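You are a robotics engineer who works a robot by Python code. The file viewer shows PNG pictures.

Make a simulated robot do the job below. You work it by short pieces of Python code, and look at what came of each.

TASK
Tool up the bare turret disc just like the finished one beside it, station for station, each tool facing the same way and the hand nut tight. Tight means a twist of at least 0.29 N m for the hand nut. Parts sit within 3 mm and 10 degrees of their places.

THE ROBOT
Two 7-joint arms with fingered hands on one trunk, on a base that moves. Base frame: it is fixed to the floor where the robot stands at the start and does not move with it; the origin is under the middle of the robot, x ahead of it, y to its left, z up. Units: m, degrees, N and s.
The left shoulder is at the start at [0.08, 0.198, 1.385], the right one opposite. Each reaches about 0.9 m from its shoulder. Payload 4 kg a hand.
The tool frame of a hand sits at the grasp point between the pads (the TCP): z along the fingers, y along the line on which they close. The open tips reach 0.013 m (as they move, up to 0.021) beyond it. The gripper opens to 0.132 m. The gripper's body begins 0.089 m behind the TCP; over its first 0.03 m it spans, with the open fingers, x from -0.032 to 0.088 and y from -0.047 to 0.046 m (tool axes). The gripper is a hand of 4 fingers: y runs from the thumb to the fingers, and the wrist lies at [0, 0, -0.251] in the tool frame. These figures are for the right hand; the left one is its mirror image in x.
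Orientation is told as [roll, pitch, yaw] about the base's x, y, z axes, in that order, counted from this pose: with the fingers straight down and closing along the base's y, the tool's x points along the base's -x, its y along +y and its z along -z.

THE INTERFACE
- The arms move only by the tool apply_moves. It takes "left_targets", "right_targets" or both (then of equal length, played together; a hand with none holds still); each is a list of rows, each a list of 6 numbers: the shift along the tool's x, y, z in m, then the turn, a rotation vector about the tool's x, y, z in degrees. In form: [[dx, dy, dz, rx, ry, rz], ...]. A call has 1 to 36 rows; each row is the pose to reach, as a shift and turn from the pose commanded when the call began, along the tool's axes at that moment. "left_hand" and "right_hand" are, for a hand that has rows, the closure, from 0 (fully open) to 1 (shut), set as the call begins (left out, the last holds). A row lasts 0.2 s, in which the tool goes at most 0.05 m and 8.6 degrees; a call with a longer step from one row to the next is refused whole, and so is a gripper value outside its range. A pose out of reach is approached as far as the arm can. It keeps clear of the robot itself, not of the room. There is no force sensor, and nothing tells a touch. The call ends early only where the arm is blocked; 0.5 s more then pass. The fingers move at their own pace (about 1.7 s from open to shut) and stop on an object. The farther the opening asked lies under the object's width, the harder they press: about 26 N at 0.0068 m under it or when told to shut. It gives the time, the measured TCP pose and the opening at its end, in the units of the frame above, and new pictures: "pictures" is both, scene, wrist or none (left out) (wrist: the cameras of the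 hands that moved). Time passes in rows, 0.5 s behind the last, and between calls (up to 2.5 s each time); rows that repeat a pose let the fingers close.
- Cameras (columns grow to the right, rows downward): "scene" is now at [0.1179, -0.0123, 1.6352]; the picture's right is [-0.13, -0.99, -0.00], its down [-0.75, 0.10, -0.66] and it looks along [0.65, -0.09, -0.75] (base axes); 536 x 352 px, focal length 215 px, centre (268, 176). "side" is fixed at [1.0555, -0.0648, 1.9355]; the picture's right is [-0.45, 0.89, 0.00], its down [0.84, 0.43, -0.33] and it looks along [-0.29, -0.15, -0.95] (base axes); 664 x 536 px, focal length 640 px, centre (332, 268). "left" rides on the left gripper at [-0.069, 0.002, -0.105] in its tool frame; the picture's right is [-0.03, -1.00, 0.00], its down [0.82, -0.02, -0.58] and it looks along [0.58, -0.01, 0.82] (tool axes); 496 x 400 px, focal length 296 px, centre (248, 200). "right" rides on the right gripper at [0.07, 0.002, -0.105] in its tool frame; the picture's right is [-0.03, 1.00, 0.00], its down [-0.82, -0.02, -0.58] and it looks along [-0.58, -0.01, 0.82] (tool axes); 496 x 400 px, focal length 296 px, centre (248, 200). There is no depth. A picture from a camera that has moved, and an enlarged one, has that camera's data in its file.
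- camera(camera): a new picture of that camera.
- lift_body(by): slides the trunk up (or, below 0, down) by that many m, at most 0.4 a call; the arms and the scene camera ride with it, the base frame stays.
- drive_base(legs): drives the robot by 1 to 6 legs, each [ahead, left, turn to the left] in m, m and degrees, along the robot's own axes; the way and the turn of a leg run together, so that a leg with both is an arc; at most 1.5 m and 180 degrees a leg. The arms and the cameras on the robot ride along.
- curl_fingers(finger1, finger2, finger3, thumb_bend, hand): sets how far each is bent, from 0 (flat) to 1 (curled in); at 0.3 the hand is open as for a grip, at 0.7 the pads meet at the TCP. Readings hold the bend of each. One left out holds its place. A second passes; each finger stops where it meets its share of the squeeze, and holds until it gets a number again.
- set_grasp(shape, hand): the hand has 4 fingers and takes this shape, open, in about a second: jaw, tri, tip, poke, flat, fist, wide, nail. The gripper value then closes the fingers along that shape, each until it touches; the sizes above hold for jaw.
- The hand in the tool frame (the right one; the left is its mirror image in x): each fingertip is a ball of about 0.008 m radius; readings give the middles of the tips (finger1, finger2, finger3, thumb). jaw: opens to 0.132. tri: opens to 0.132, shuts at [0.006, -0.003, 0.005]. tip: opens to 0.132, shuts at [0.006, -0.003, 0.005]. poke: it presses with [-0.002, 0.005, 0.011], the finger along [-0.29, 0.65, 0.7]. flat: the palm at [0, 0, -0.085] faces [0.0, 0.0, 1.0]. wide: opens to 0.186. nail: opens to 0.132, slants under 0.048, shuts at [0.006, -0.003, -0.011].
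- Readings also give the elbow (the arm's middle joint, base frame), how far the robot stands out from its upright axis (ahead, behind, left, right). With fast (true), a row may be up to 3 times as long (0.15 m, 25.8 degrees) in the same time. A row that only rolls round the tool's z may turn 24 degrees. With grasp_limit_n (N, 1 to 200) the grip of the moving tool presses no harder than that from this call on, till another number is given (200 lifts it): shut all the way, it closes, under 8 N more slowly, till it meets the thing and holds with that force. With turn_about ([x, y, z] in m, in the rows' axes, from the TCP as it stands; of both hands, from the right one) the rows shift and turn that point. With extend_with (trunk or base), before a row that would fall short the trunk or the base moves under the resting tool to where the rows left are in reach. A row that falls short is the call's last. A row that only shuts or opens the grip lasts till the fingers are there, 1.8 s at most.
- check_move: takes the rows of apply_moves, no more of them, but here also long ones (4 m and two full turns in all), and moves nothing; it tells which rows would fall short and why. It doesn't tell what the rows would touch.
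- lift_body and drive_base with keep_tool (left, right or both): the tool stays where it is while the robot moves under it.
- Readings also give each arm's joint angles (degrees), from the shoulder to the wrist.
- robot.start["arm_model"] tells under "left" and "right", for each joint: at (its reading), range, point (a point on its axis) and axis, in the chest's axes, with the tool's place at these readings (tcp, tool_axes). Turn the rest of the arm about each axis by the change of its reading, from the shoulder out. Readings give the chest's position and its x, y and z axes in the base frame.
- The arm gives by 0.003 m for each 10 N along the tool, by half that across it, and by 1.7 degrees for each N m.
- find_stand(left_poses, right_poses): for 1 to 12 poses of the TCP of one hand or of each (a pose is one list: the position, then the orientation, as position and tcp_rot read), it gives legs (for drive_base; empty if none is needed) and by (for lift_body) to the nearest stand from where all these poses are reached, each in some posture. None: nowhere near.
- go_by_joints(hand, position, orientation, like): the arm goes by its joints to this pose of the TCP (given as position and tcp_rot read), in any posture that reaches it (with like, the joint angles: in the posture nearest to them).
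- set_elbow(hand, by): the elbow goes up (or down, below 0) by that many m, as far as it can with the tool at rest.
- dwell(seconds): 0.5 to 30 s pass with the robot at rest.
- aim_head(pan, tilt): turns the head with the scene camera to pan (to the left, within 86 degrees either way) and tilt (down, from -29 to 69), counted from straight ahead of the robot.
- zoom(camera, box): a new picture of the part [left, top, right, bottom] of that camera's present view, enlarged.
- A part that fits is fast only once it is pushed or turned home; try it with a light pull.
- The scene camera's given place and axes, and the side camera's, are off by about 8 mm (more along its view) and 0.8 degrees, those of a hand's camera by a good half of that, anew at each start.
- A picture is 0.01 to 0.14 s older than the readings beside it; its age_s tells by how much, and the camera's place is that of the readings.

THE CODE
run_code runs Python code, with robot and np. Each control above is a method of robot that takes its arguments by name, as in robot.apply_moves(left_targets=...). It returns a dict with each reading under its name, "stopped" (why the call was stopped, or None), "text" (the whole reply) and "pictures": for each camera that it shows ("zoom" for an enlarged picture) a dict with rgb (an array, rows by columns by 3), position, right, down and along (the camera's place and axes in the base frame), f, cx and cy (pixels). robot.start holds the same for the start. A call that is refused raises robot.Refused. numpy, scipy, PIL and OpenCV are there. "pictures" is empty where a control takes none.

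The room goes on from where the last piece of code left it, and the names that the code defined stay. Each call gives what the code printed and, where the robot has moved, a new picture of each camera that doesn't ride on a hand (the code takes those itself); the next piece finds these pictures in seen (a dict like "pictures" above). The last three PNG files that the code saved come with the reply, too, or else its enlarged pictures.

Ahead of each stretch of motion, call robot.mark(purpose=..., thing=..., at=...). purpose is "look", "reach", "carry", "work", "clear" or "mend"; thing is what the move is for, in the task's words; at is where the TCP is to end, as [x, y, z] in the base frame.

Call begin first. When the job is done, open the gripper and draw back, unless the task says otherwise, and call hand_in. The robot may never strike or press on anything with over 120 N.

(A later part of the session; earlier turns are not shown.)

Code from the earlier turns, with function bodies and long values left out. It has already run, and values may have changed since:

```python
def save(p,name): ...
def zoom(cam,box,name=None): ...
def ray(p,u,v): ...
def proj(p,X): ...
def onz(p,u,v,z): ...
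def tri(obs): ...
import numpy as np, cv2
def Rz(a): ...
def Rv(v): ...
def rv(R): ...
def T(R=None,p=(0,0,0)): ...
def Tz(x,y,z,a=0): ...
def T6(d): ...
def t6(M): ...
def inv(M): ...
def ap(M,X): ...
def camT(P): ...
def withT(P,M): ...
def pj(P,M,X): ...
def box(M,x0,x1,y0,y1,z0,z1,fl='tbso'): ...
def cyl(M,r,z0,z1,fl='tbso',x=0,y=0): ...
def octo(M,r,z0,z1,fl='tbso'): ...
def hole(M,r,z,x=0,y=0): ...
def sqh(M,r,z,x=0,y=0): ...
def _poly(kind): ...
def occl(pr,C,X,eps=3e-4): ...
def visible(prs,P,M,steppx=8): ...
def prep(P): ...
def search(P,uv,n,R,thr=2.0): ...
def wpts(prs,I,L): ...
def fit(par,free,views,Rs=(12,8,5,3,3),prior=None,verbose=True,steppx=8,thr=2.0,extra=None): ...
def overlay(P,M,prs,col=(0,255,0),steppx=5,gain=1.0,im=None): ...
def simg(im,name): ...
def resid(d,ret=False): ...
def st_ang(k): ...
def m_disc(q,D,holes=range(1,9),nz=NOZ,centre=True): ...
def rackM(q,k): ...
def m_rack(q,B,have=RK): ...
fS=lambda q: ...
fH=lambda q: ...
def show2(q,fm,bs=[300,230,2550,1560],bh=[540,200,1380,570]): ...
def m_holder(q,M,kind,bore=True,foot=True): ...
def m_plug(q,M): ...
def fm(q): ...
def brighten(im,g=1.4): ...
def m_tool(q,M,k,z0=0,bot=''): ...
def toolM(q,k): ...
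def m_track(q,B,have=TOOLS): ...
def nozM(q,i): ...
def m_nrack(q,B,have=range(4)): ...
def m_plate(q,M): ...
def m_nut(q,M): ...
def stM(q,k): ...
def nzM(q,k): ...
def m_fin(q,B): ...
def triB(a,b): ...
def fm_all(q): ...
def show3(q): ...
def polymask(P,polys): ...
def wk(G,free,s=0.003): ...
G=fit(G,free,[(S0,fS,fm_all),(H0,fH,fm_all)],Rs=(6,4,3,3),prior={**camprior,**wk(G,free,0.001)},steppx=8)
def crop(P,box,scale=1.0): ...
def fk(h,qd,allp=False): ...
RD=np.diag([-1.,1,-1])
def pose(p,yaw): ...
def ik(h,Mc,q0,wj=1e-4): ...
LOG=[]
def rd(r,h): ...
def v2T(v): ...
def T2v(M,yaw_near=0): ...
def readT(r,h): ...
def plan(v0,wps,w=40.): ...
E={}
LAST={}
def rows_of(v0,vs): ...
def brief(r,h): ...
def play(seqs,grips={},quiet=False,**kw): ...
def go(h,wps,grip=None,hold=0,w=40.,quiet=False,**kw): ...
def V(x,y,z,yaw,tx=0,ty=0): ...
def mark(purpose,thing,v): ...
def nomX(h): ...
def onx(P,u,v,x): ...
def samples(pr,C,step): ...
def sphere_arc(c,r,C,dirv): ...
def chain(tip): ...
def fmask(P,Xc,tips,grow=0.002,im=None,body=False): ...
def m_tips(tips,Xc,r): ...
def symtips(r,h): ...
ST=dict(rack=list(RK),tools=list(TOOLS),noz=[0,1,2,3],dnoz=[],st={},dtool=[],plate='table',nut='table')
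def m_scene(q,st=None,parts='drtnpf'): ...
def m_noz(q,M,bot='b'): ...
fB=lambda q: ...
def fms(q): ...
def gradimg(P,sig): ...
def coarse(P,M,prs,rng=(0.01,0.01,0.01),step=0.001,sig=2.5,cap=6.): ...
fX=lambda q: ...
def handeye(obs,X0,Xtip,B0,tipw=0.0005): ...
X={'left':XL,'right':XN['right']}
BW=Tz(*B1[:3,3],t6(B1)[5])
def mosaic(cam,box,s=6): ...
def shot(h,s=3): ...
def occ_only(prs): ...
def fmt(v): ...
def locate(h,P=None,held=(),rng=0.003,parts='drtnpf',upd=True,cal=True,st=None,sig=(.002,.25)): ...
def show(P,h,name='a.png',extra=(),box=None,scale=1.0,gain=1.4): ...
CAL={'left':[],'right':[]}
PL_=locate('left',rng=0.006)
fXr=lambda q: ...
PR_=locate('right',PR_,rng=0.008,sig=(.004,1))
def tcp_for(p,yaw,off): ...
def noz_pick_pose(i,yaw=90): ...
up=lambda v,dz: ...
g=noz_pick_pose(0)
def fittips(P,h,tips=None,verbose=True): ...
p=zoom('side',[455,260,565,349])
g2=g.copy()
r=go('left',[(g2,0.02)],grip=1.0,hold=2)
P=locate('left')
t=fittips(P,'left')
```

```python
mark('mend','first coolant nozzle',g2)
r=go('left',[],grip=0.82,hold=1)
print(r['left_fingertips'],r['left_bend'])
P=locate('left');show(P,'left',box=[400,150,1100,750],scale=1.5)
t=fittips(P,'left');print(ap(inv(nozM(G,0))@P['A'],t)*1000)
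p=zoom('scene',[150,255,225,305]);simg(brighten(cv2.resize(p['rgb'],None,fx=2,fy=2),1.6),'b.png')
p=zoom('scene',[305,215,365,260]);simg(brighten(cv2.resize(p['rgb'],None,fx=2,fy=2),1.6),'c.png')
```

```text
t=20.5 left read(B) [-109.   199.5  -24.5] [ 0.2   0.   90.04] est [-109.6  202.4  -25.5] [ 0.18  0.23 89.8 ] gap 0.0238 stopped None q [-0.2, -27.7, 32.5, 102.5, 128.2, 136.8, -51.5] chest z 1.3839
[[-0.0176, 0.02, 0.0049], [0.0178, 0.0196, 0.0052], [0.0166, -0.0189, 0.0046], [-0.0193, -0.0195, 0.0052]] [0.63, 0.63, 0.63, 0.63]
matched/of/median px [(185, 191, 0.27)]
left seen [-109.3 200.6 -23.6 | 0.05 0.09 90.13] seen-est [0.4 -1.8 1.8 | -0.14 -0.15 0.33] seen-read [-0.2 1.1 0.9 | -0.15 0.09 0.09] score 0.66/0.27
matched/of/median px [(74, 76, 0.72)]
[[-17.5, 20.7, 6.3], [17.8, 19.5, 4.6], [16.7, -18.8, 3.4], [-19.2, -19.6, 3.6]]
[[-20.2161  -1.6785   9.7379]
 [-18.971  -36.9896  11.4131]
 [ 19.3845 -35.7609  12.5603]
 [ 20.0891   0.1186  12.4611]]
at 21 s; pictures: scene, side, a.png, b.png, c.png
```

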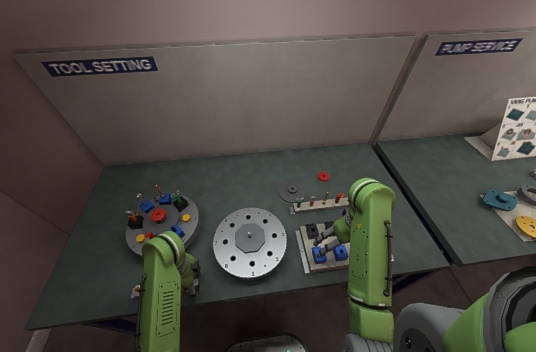

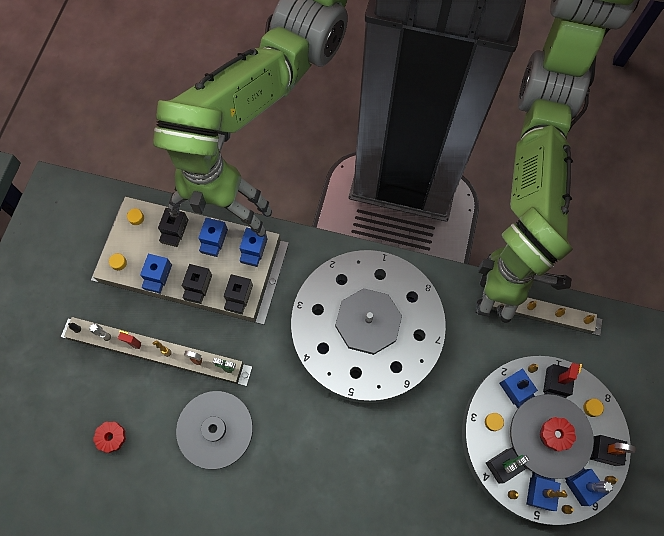

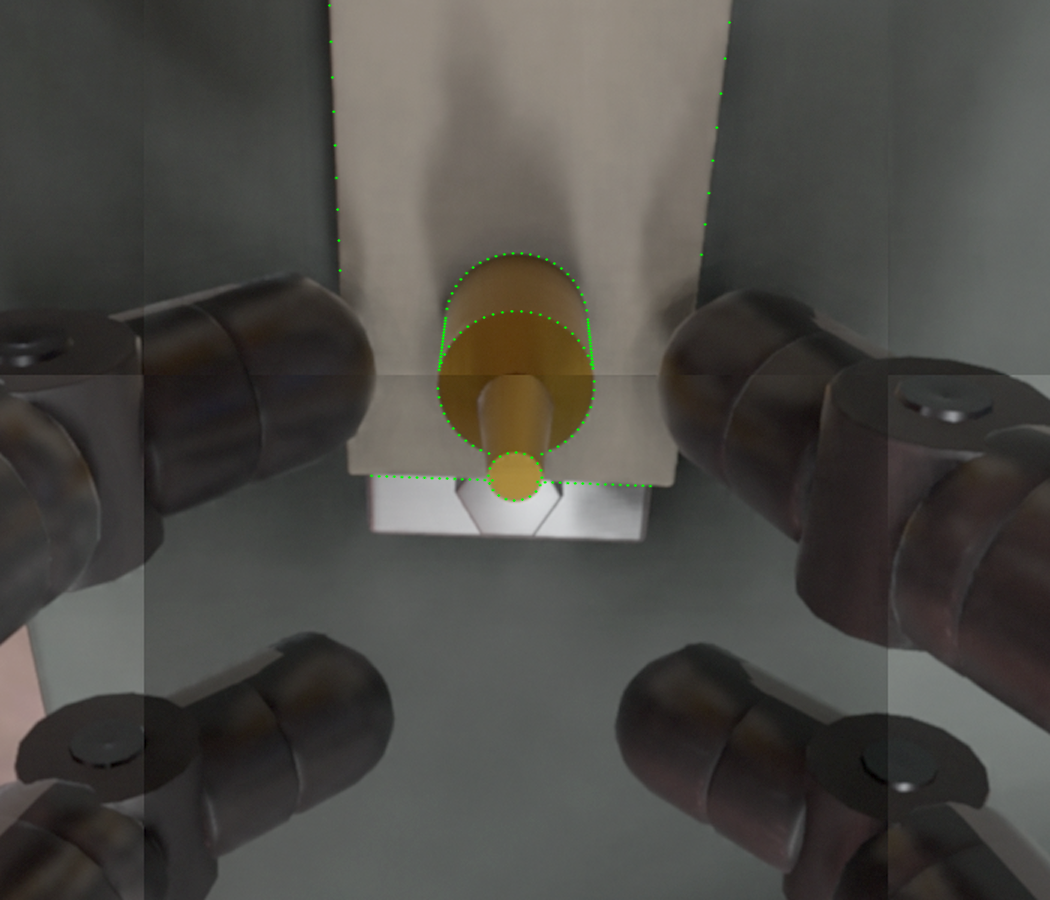

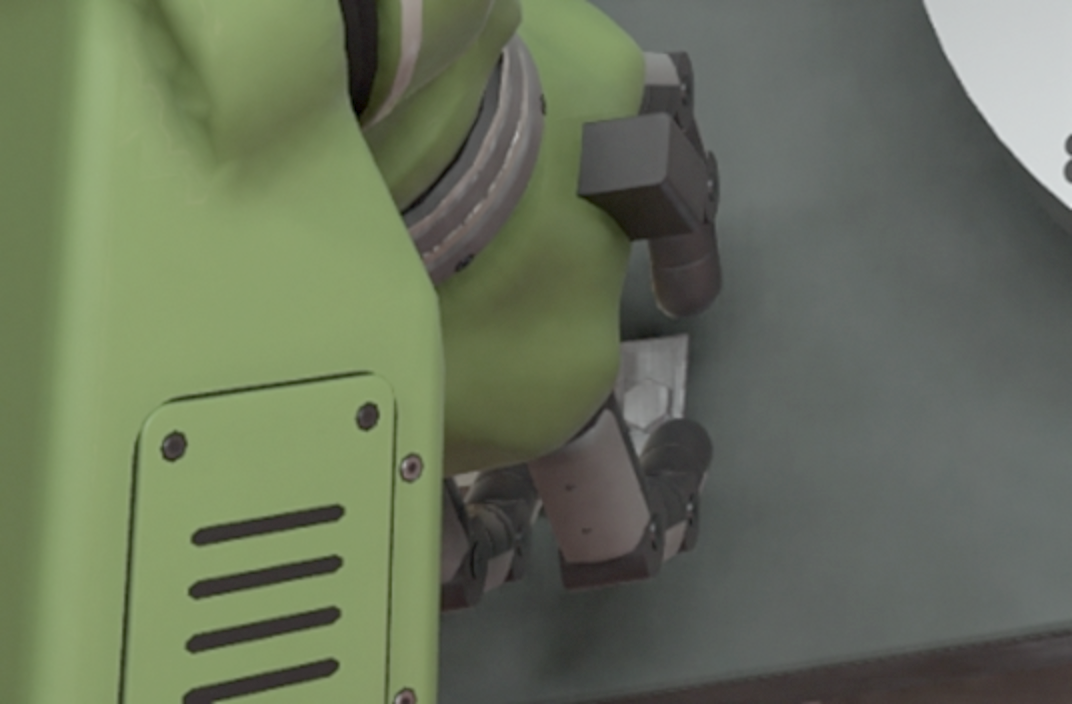

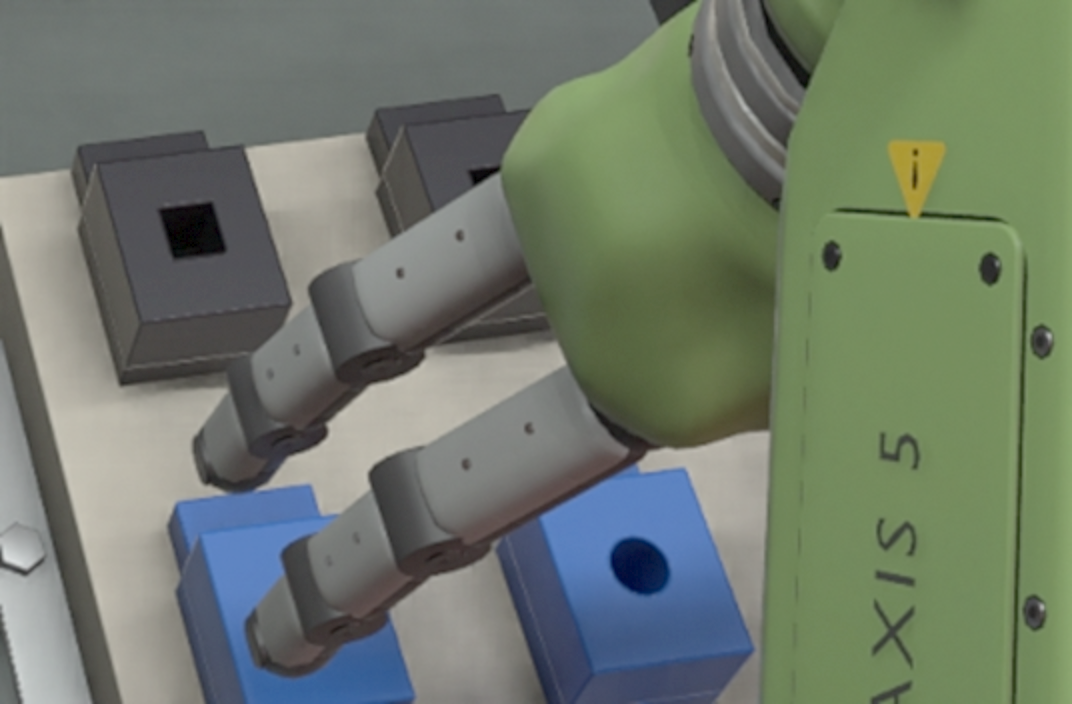

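```python
def fittips(P,h,verbose=True):
    t=np.array(P['tips']);t[:,0]=np.sign(t[:,0])*0.0181;Q=dict(P);Q['mask']=P['seam']
    qq=fit(dict(t=t.ravel()),['t'],[(Q,lambda q:X[h],lambda q:m_tips(q['t'].reshape(4,3),X[h],0.008))],Rs=(14,8,5,4),prior={'t':(t.ravel(),np.tile([.0002,.002,.001],4))},verbose=0)
    t=qq['t'].reshape(4,3)
    if verbose: print('tips seen',np.round(t*1000,1).tolist())
    return t
GZ=0.0117
g=noz_pick_pose(0)
mark('reach','first coolant nozzle',g)
r=go('left',[(g,0.02)],grip=1.0,hold=4)
print(r['left_fingertips'],r['left_bend'])
P=locate('left');show(P,'left',box=[400,150,1100,750],scale=1.5)
t=fittips(P,'left');print(ap(inv(nozM(G,0))@P['A'],t)*1000)
```

```text
t=22.0 left read(B) [-110.3  202.8  -23. ] [ 0.1   0.   90.14] est [-109.8  201.7  -23. ] [ 0.  0. 90.] gap 0.0049 stopped None q [0.1, -27.8, 32.7, 102.5, 128.0, 137.1, -51.9] chest z 1.3838
[[-0.0181, 0.0115, 0.0054], [0.0181, 0.005, 0.0044], [0.0171, -0.0051, 0.0037], [-0.0187, -0.0117, 0.0047]] [0.68, 0.71, 0.71, 0.67]
matched/of/median px [(111, 126, 0.34)]
left seen [-109.5 202.7 -22.9 | -0.13 0.56 90.13] seen-est [0.3 1.0 0.1 | -0.13 0.56 0.13] seen-read [0.8 -0.1 0.1 | -0.23 0.55 -0.01] score 0.66/0.29
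tips seen [[-18.1, 12.9, 6.0], [18.1, 6.4, 4.6], [18.1, -5.8, 4.6], [-18.2, -11.9, 6.0]]
[[-12.7037   1.0779  10.8249]
 [ -6.1661 -35.0876  12.2492]
 [  6.0969 -35.0528  12.1814]
 [ 12.0741   1.233   10.5901]]
at 22 s; pictures: scene, side, a.png
```

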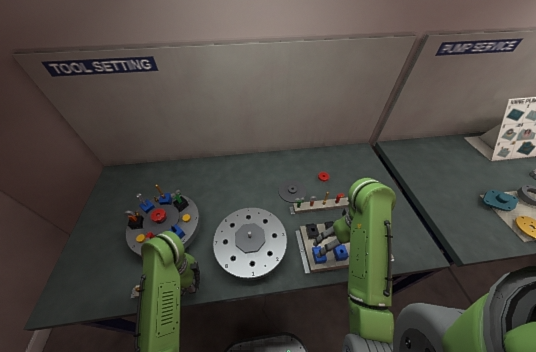

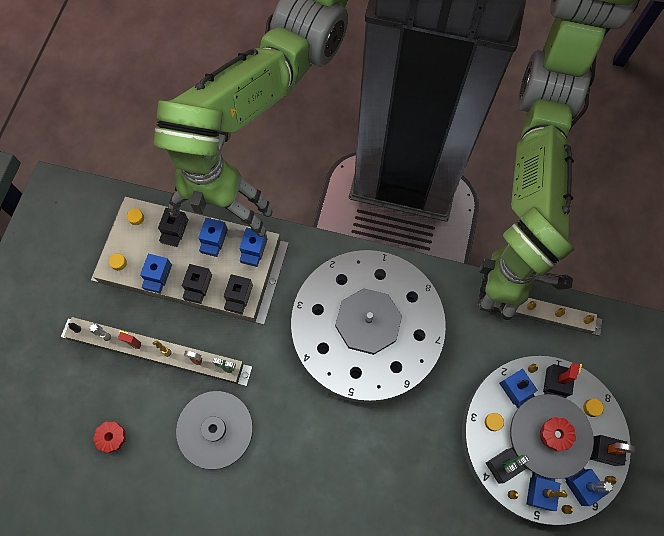

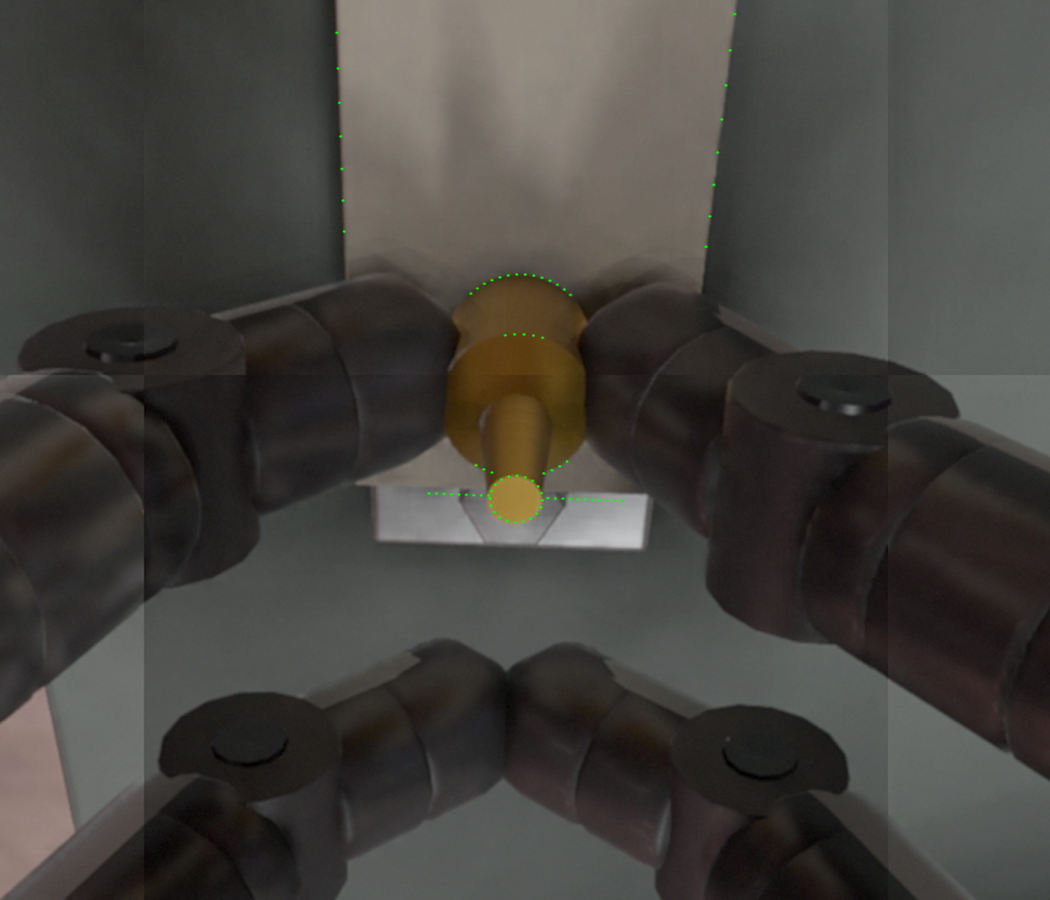

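```python
HELD={}
HELD['left']=inv(P['A'])@nozM(G,0)@Tz(0,0,0,90);print(fmt(t6(HELD['left']@T(RD))))
def place_pose(h,M,yaw,dz=0,full=False):
    """hand state that puts the held part's origin dz over M's origin, with the hand upright"""
    return tcp_for(M[:3,3]+[0,0,dz],yaw,HELD[h][:3,3])
ST['noz'].remove(0)
tg=place_pose('left',nzM(G,4.5),90,0.022)
e=E['left'].copy();e[3:5]=0
mark('carry','first coolant nozzle',place_pose('left',nzM(G,4.5),90))
hi=tg.copy();hi[2]=0.085
r=go('left',[(up(e,0.018),0.04),(V(e[0],e[1],0.10,90),0.18,0.06),(hi,0.22,0.04),(tg,0.12)])
print(r['left_fingertips'])
P=locate('left',held=m_noz(G,HELD['left']),rng=0.004);show(P,'left',extra=m_noz(G,HELD['left']))
```

```text
[-17.0 0.1 16.7 | 0.56 -0.13 0.13]
t=26.2 left read(B) [ 99.  -60.7  40.8] [ 0.4  -0.6  90.14] est [100.7 -58.7  38.7] [ 0.  0. 90.] gap 0.0043 stopped None q [-28.7, 33.8, 11.9, 54.2, 136.5, 123.3, -14.3] chest z 1.4054
[[-0.0181, 0.0115, 0.0054], [0.0181, 0.005, 0.0044], [0.0171, -0.0051, 0.0037], [-0.0194, -0.011, 0.0045]]
matched/of/median px [(526, 555, 0.62)]
left seen [100.8 -59.0 39.5 | 0.34 -0.57 90.16] seen-est [0.1 -0.3 0.8 | 0.34 -0.57 0.16] seen-read [1.8 1.7 -1.3 | -0.07 0.03 0.02] score 0.67/0.41
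at 26 s; pictures: scene, side, a.png
```

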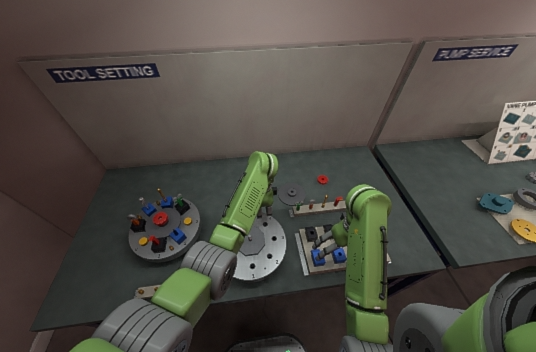

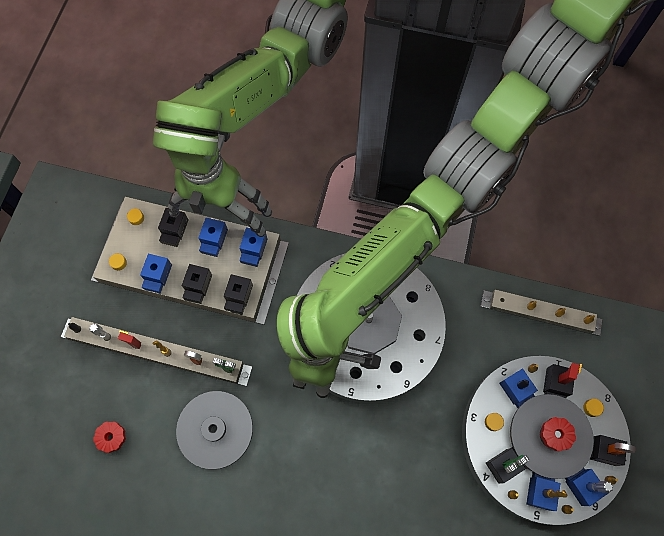

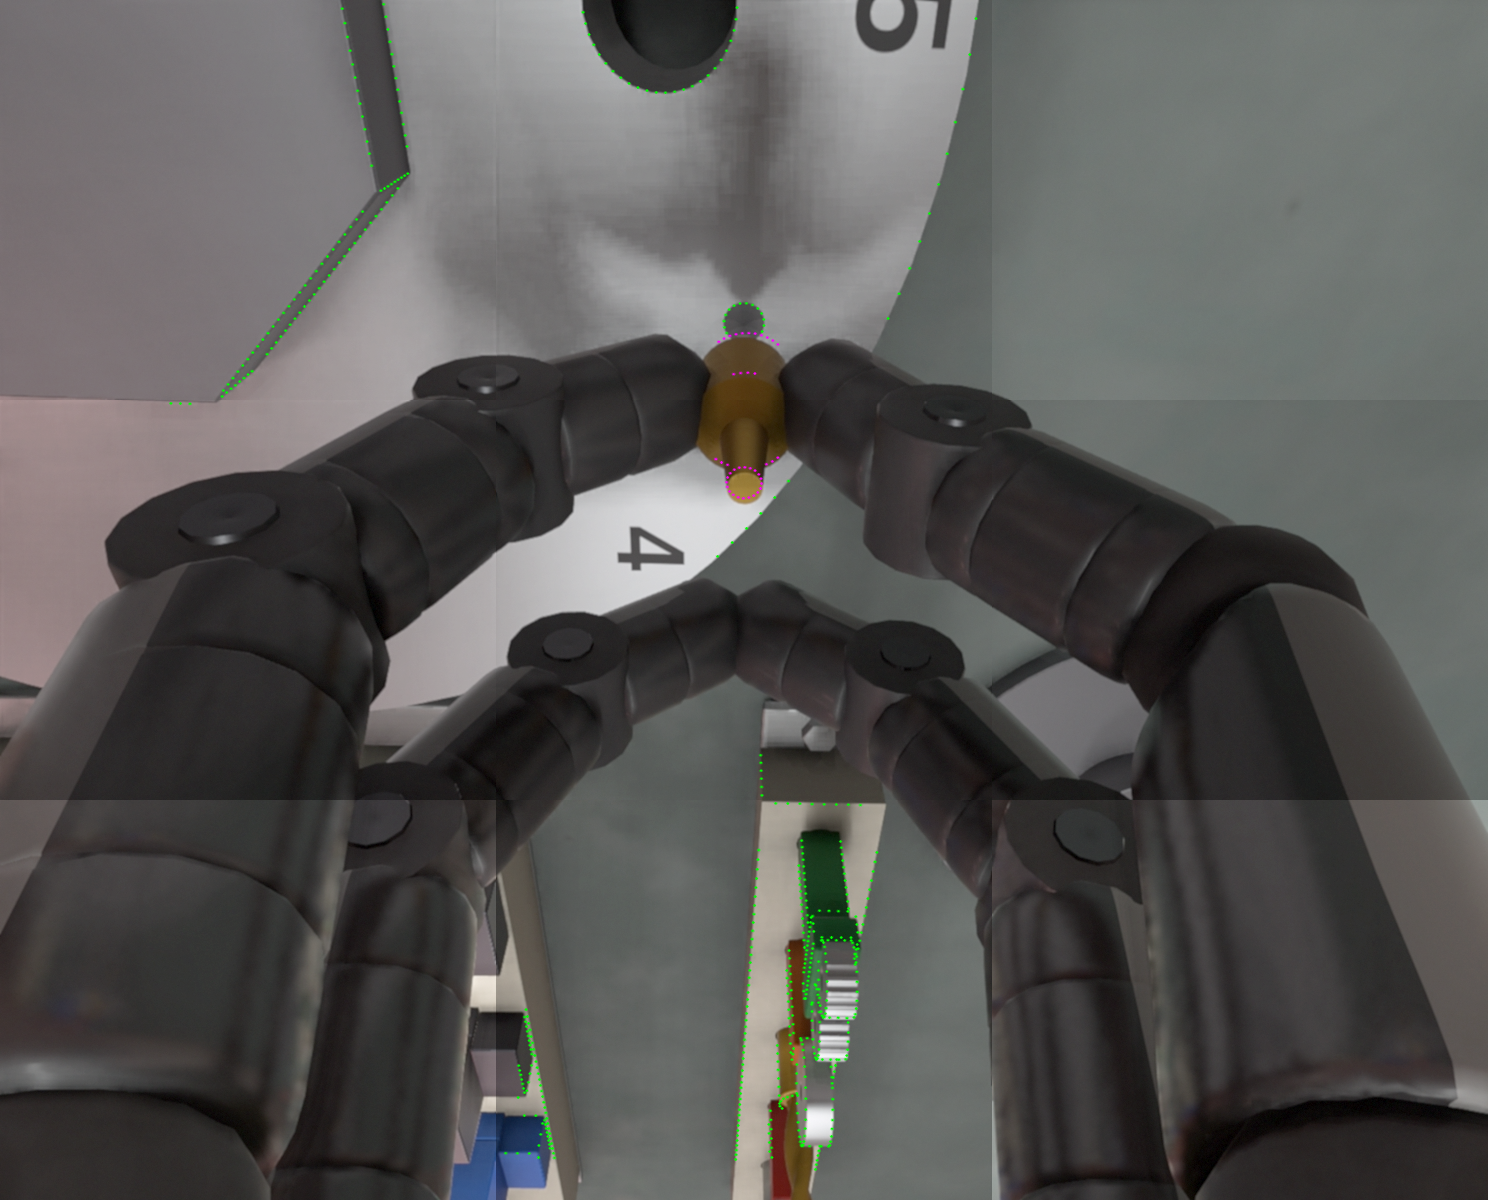

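```python
src6=r'''
def locate(h,P=None,held=(),rng=0.003,parts='drtnpf',upd=True,cal=True,st=None,sig=(.002,.12),quiet=False):
    P=P or shot(h);rdv=T2v(inv(BW)@readT(P['r'],h),E[h][5]);v0=E[h].copy();v0[3:]=rdv[3:]+RB[h]
    A=v2T(v0);prs=m_scene(G,st,parts)
    def withheld(A): return prs+[(k,A@M,s*np.array([1.12,1.12,1]),'o') for k,M,s,f in held if 'o' in f]
    d,s,sm=coarse(P,A@X[h],withheld(A),(rng,)*3,0.001 if rng>0.002 else 0.0005)
    A=T(None,-d)@A;pp=withheld(A)
    q=fit(dict(e=np.zeros(6)),['e'],[(P,lambda q:A@T6(q['e'])@X[h],lambda q:pp)],Rs=(10,6,4,3),prior={'e':(np.zeros(6),[sig[0]]*3+[sig[1]/2]*3)},verbose=0 if quiet else 0.5)
    A=A@T6(q['e']);v=T2v(A,E[h][5]);P['A']=A;P['prs']=withheld(A)
    print(h,'seen',fmt(v),'seen-est',fmt(v-E[h]),'seen-read',fmt(v-rdv),'score %.2f/%.2f'%(s,sm))
    if cal: CAL[h].append((readT(P['r'],h),A@X[h]))
    if upd: E[h]=v
    return P
RB={'left':np.zeros(3),'right':np.zeros(3)}
def closeup(h,pt,w=100):
    """one enlarged picture round a point of the tool frame"""
    u,v=pj(dict(f=295.9,cx=248.,cy=200.),X[h],np.array(pt));hh=w*400/496
    l=float(np.clip(u-w/2,0,496-w));t=float(np.clip(v-hh/2,0,400-hh))
    P=dict(robot.zoom(camera=h,box=[l,t,l+w,t+hh])['pictures']['zoom']);P['blur']=1.5;P['tips']=np.array(LAST['r'][h+'_fingertips'])
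    P['mask']=fmask(P,X[h],P['tips'],grow=0.0);return P
def fitheld(h,P,model,sig=(.001,.001,.0004,2,2,2),Rs=(14,9,6,4),H0=None,rng=0.0015):
    H0=HELD[h] if H0 is None else H0
    d,s,sm=coarse(P,X[h],model(H0),(rng,rng,0),0.00025)
    q=fit(dict(e=np.r_[d,0,0,0]),['e'],[(P,lambda q:X[h],lambda q:model(T(None,q['e'][:3])@H0@T(Rv(q['e'][3:]))))],Rs=Rs,steppx=5,thr=1.2,prior={'e':(np.zeros(6),np.array(sig)/1.5)},verbose=0.5)
    H=T(None,q['e'][:3])@H0@T(Rv(q['e'][3:]));print('held',fmt(t6(H@T(RD))),'change',fmt(q['e']));return H
'''
open('vis5.py','w').write(src6);exec(src6)
C=closeup('left',HELD['left'][:3,3],90)
Hn=fitheld('left',C,lambda M:m_noz(G,M),sig=(.001,.001,.0003,2,2,.01))
Q=crop(C,[0,0,496,400],2.5);im=overlay(Q,X['left'],m_noz(G,Hn),col=(255,0,255),gain=1.6,steppx=10);im=overlay(Q,P['A']@X['left'],P['prs'],im=im,steppx=10);simg(im,'a.png')
print('nozzle to hole',fmt(t6(inv(nzM(G,4.5))@T(None,(0,0,0))@P['A']@Hn)),(P['A']@Hn)[:3,3]-nzM(G,4.5)[:3,3],(P['A']@Hn)[:3,2])
```

```text
matched/of/median px [(95, 97, 0.16)]
held [-16.5 0.6 16.4 | -0.57 -0.08 0.13] change [0.5 0.5 -0.3 | 1.12 0.05 0.00]
nozzle to hole [0.0 -0.7 23.2 | 0.41 -0.28 112.53] [-0.0003 -0.0007  0.0232] [-0.0001 -0.0073  1.    ]
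at 26 s; pictures: a.png
```

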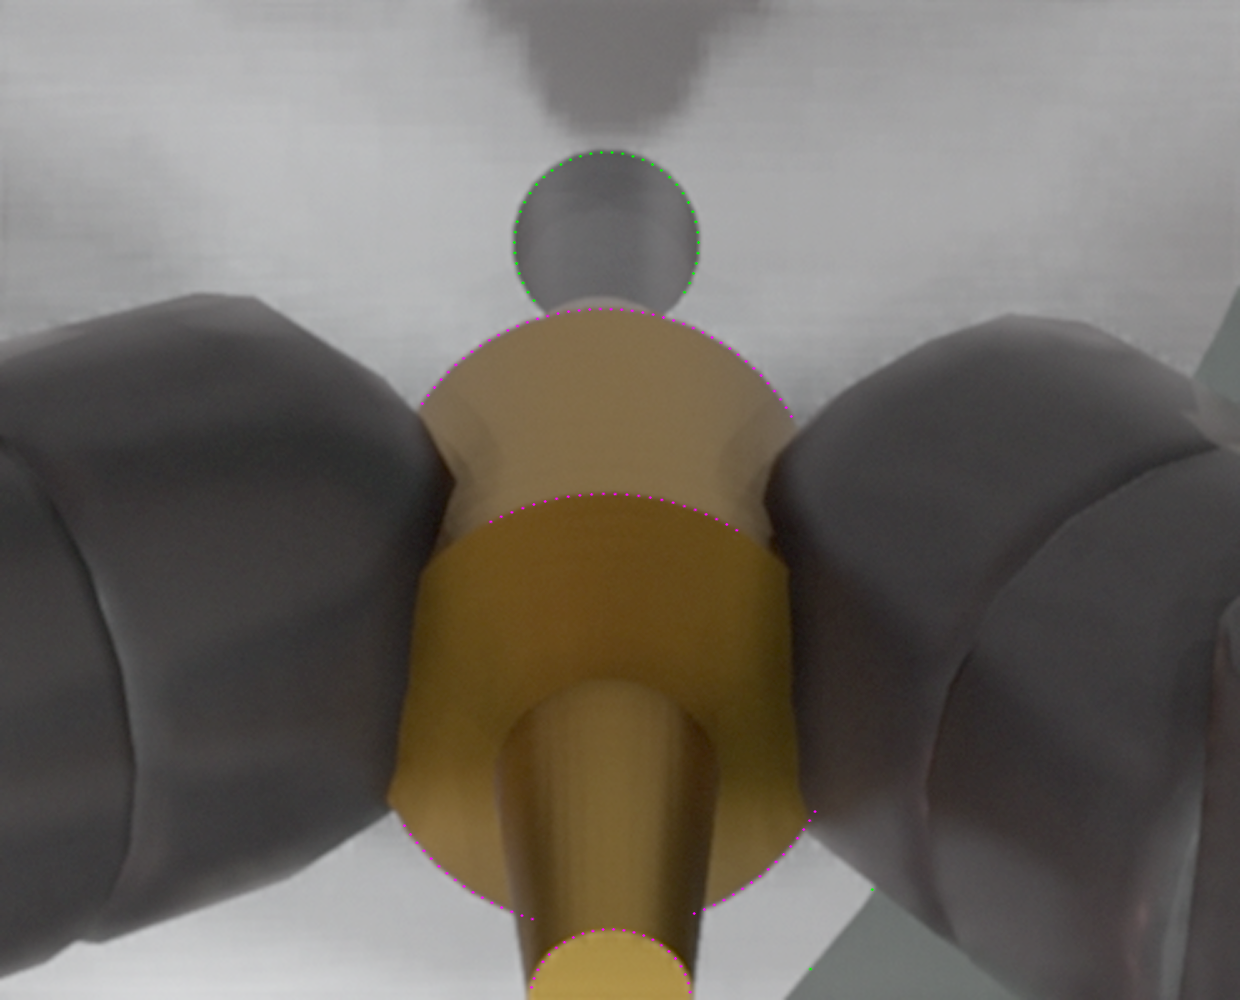

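```python
HELD['left']=Hn
def hand_for(h,M,dz=0,keepyaw=False):
    """hand state that puts the held part upright at M, dz higher"""
    M=T(None,(0,0,dz))@M
    if keepyaw:
        c=v2T(E[h])@HELD[h];M=Tz(*M[:3,3],np.degrees(np.arctan2(c[1,0],c[0,0])))
    return T2v(M@inv(HELD[h]),E[h][5])
def off(h,M,L=0):
    c=v2T(E[h])@HELD[h];d=ap(c,np.array([0,0,-L]))-M[:3,3]
    print('  part over its seat: xy at tip %.2f %.2f  base z %.1f  tilt %.2f %.2f yaw %.2f'%(d[0]*1e3,d[1]*1e3,(c[2,3]-M[2,3])*1e3,np.degrees(c[0,2]),np.degrees(c[1,2]),t6(inv(M)@c)[5]));return d
M=nzM(G,4.5)
r=go('left',[(hand_for('left',M,0.013,True),0.04)])
P=locate('left',held=m_noz(G,HELD['left']),rng=0.002)
C=closeup('left',HELD['left'][:3,3],90)
Hn=fitheld('left',C,lambda M:m_noz(G,M),sig=(.001,.001,.0002,2,2,.01));HELD['left']=Hn
off('left',M,0.010)
def showc(C,P,h,prs,name='a.png',s=2.0):
    Q=crop(C,[0,0,496,400],s);im=overlay(Q,X[h],prs,col=(255,0,255),gain=1.6,steppx=10);im=overlay(Q,P['A']@X[h],P['prs'],im=im,steppx=10);simg(im,name)
showc(C,P,'left',m_noz(G,Hn))
```

```text
t=27.2 left read(B) [ 99.8 -57.9  31.5] [ 0.   -0.5  90.14] est [101.  -58.2  29.4] [-0.08 -0.57 90.16] gap 0.0043 stopped None q [-28.4, 33.9, 10.7, 53.8, 138.3, 121.0, -13.2] chest z 1.4054
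matched/of/median px [(486, 521, 0.75)]
left seen [101.5 -56.5 30.5 | -0.06 -0.47 90.17] seen-est [0.5 1.7 1.0 | 0.03 0.10 0.01] seen-read [1.7 1.4 -1.0 | -0.06 0.03 0.03] score 0.72/0.51
matched/of/median px [(100, 101, 0.23)]
held [-16.6 0.6 16.3 | -0.55 -0.05 0.13] change [-0.0 -0.0 -0.2 | -0.01 0.03 -0.00]
  part over its seat: xy at tip 0.45 1.74  base z 14.2  tilt 0.09 0.01 yaw 112.54
at 27 s; pictures: scene, side, a.png
```

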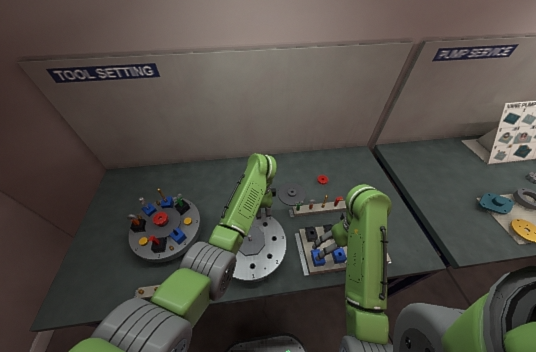

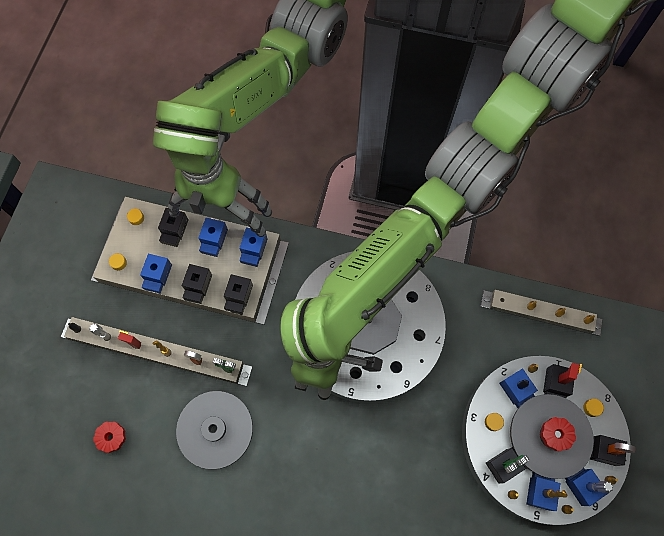

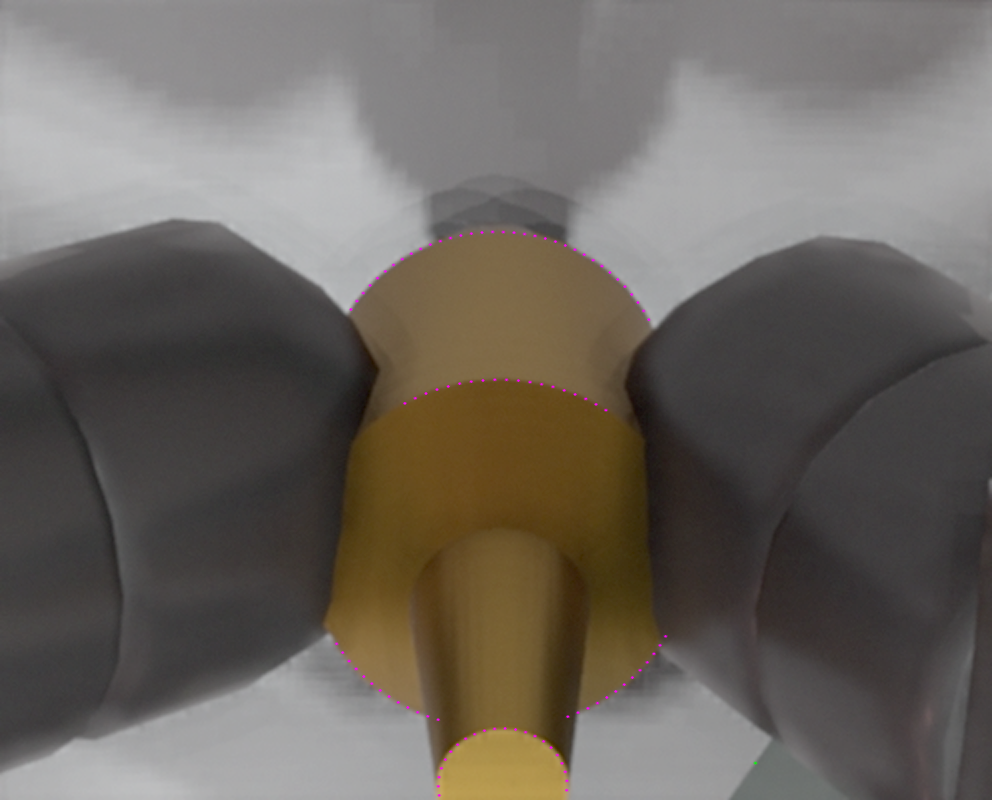

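```python
import copy
VIEWS=[]
def keep(P,h): VIEWS.append((h,P,copy.deepcopy(ST)))
st0=copy.deepcopy(ST);st0['noz']=[0,1,2,3]
VIEWS+=[('left',PL_,st0),('right',PR_,st0)];keep(P,'left')
e0=E['left'].copy()
for parts in ('d','drtnpf'):
    P2=locate('left',dict(P),held=m_noz(G,HELD['left']),rng=0.002,parts=parts,upd=False,cal=False)
show(P,'left','a.png')
Q=crop(C,[0,0,496,400],2);simg(overlay(Q,P['A']@X['left'],[hole(nzM(G,4.5),G['rn'],0)],gain=1.6,steppx=12),'b.png')
for r in LOG[-10:]: print(r['time'],r['left_position'],r['left_tcp_rot'],r['left_joint angles'],r['chest position'],r['robot x, y, heading'])
print(LAST['r']['text'])
```

```text
matched/of/median px [(163, 167, 0.4)]
left seen [101.5 -56.6 30.4 | 0.01 -0.46 90.08] seen-est [-0.1 -0.1 -0.1 | 0.07 0.01 -0.08] seen-read [1.7 1.3 -1.1 | 0.01 0.04 -0.05] score 0.71/0.34
matched/of/median px [(488, 521, 0.73)]
left seen [101.5 -56.5 30.5 | -0.06 -0.47 90.17] seen-est [-0.0 0.0 0.0 | -0.00 -0.00 -0.00] seen-read [1.7 1.4 -1.0 | -0.06 0.03 0.03] score 0.72/0.54
5.9 [0.6313, 0.0722, 0.958] [-0.2, 0.0, 102.0] [-12.9, 46.1, -5.1, 64.4, 130.8, 133.1, -24.2] [0.0024, -0.0003, 1.3844] [-0.0013, -0.0024, -0.1]
14.6 [0.6339, 0.0738, 0.9591] [-0.1, 0.1, 102.4] [7.0, -35.7, 53.6, 99.9, 107.7, 162.2, -79.8] [0.3399, -0.2269, 1.3852] [0.3421, -0.2315, 12.5]
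16.1 [0.6403, 0.0426, 0.8826] [0.1, 0.2, 102.6] [0.3, -28.4, 34.1, 102.6, 127.0, 139.0, -53.7] [0.3387, -0.2275, 1.3833] [0.342, -0.2314, 12.5]
17.2 [0.6407, 0.0438, 0.8736] [0.1, -0.3, 102.5] [0.0, -27.6, 32.2, 102.3, 128.4, 136.3, -51.7] [0.3387, -0.2276, 1.3833] [0.342, -0.2314, 12.5]
18.5 [0.6404, 0.0437, 0.8737] [0.1, -0.3, 102.5] [0.0, -27.6, 32.3, 102.3, 128.3, 136.4, -51.7] [0.3386, -0.2276, 1.3833] [0.342, -0.2314, 12.5]
19.5 [0.6409, 0.0438, 0.8739] [0.2, -0.3, 102.4] [-0.2, -27.6, 32.4, 102.2, 128.1, 136.7, -51.9] [0.3406, -0.2259, 1.3836] [0.342, -0.2314, 12.5]
20.5 [0.6429, 0.0418, 0.8746] [0.0, -0.2, 102.6] [-0.2, -27.7, 32.5, 102.5, 128.2, 136.8, -51.5] [0.3404, -0.2274, 1.3839] [0.342, -0.2315, 12.5]
22.0 [0.6409, 0.0448, 0.8761] [0.0, -0.1, 102.7] [0.1, -27.8, 32.7, 102.5, 128.0, 137.1, -51.9] [0.3403, -0.2273, 1.3838] [0.342, -0.2314, 12.5]
26.2 [0.9025, -0.1669, 0.9399] [-0.6, -0.4, 102.7] [-28.7, 33.8, 11.9, 54.2, 136.5, 123.3, -14.3] [0.3425, -0.2284, 1.4054] [0.342, -0.2314, 12.5]
27.2 [0.9027, -0.164, 0.9306] [-0.5, 0.0, 102.7] [-28.4, 33.9, 10.7, 53.8, 138.3, 121.0, -13.2] [0.3427, -0.2284, 1.4054] [0.342, -0.2314, 12.5]
time: 27.2
left_position: [0.9027, -0.164, 0.9306]
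left_tcp_rot: [-0.5, 0.0, 102.7]
left_finger_gap: 0.0043
left_shape: tip
left_bend: [0.68, 0.71, 0.71, 0.68]
left_fingertips: [[-0.0181, 0.0115, 0.0054], [0.0181, 0.005, 0.0044], [0.0171, -0.0051, 0.0037], [-0.0194, -0.011, 0.0045]]
left_joint angles: [-28.4, 33.9, 10.7, 53.8, 138.3, 121.0, -13.2]
left_elbow: [0.5999, -0.0801, 1.172]
right_position: [0.754, -0.4233, 0.9878]
right_tcp_rot: [0.1, 0.2, 12.7]
right_finger_gap: 0.1318
right_shape: tri
right_bend: [0.3, 0.3, 0.3, 0.3]
right_fingertips: [[0.0178, 0.0742, 0.0049], [-0.017, 0.0738, 0.0042], [-0.0173, -0.0744, 0.0048], [0.0177, -0.0742, 0.005]]
right_joint angles: [16.8, -35.9, 60.5, 92.4, 109.7, 159.7, 2.9]
right_elbow: [0.4635, -0.399, 1.1347]
left joints allow a turn about the tool's z of: [160.0, -180.0]
trunk travel left (down, up): [-0.816, 0.024]
robot x, y, heading: [0.342, -0.2314, 12.5]
stands out: [0.619, 0.275, 0.288, 0.366]
chest position: [0.3427, -0.2284, 1.4054]
chest axes: [[0.9755, 0.2202, -0.0022], [-0.2202, 0.9755, 0.0009], [0.0023, -0.0004, 1.0]]
head pan, tilt: [-7.7, 48.9]
at 27 s; pictures: a.png, b.png
```

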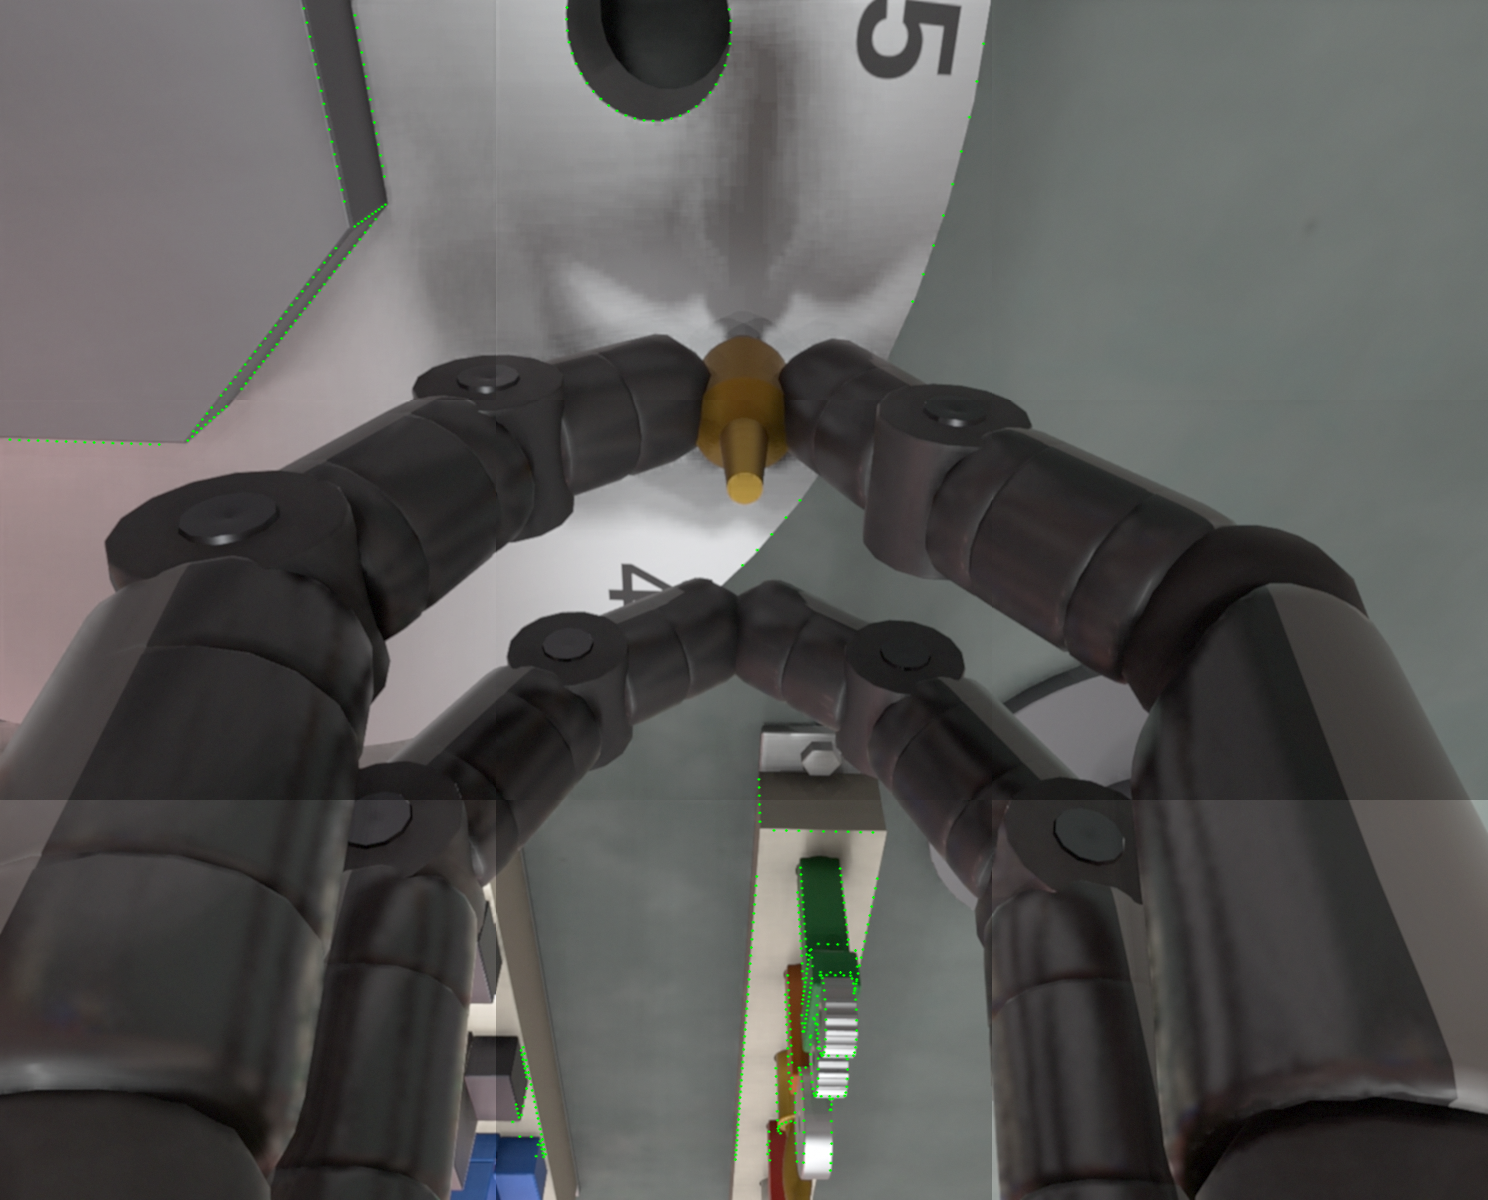

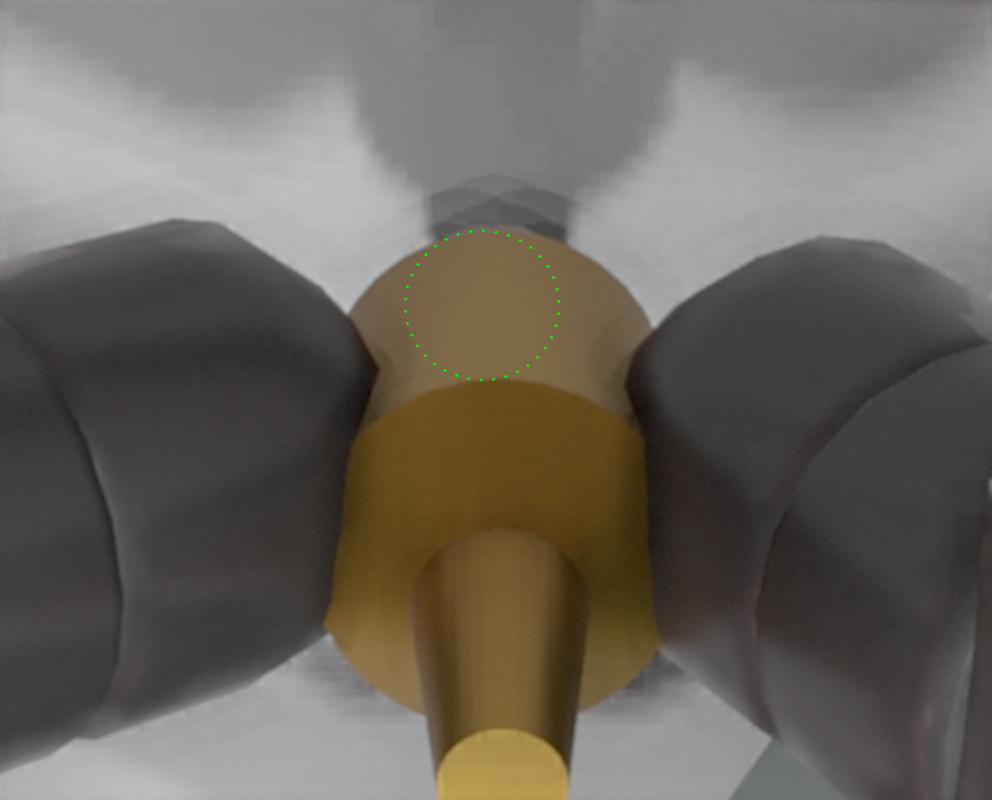

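```python
def stretch(im,lo=1,hi=99):
    a,b=np.percentile(im,[lo,hi]);return np.clip((im.astype(float)-a)/(b-a)*255,0,255).astype(np.uint8)
ims=[closeup('left',HELD['left'][:3,3],82)['rgb'].astype(float) for i in range(3)]
im=np.mean(ims,0)[40:170,170:330]
simg(cv2.resize(stretch(im),None,fx=7,fy=7,interpolation=cv2.INTER_CUBIC),'a.png')
p=zoom('side',[270,330,380,419]);simg(brighten(cv2.resize(p['rgb'],None,fx=1.5,fy=1.5),1.3),'b.png')
p=zoom('side',[470,270,580,359]);simg(brighten(cv2.resize(p['rgb'],None,fx=1.5,fy=1.5),1.3),'c.png')
```

```text
at 27 s; pictures: a.png, b.png, c.png
```

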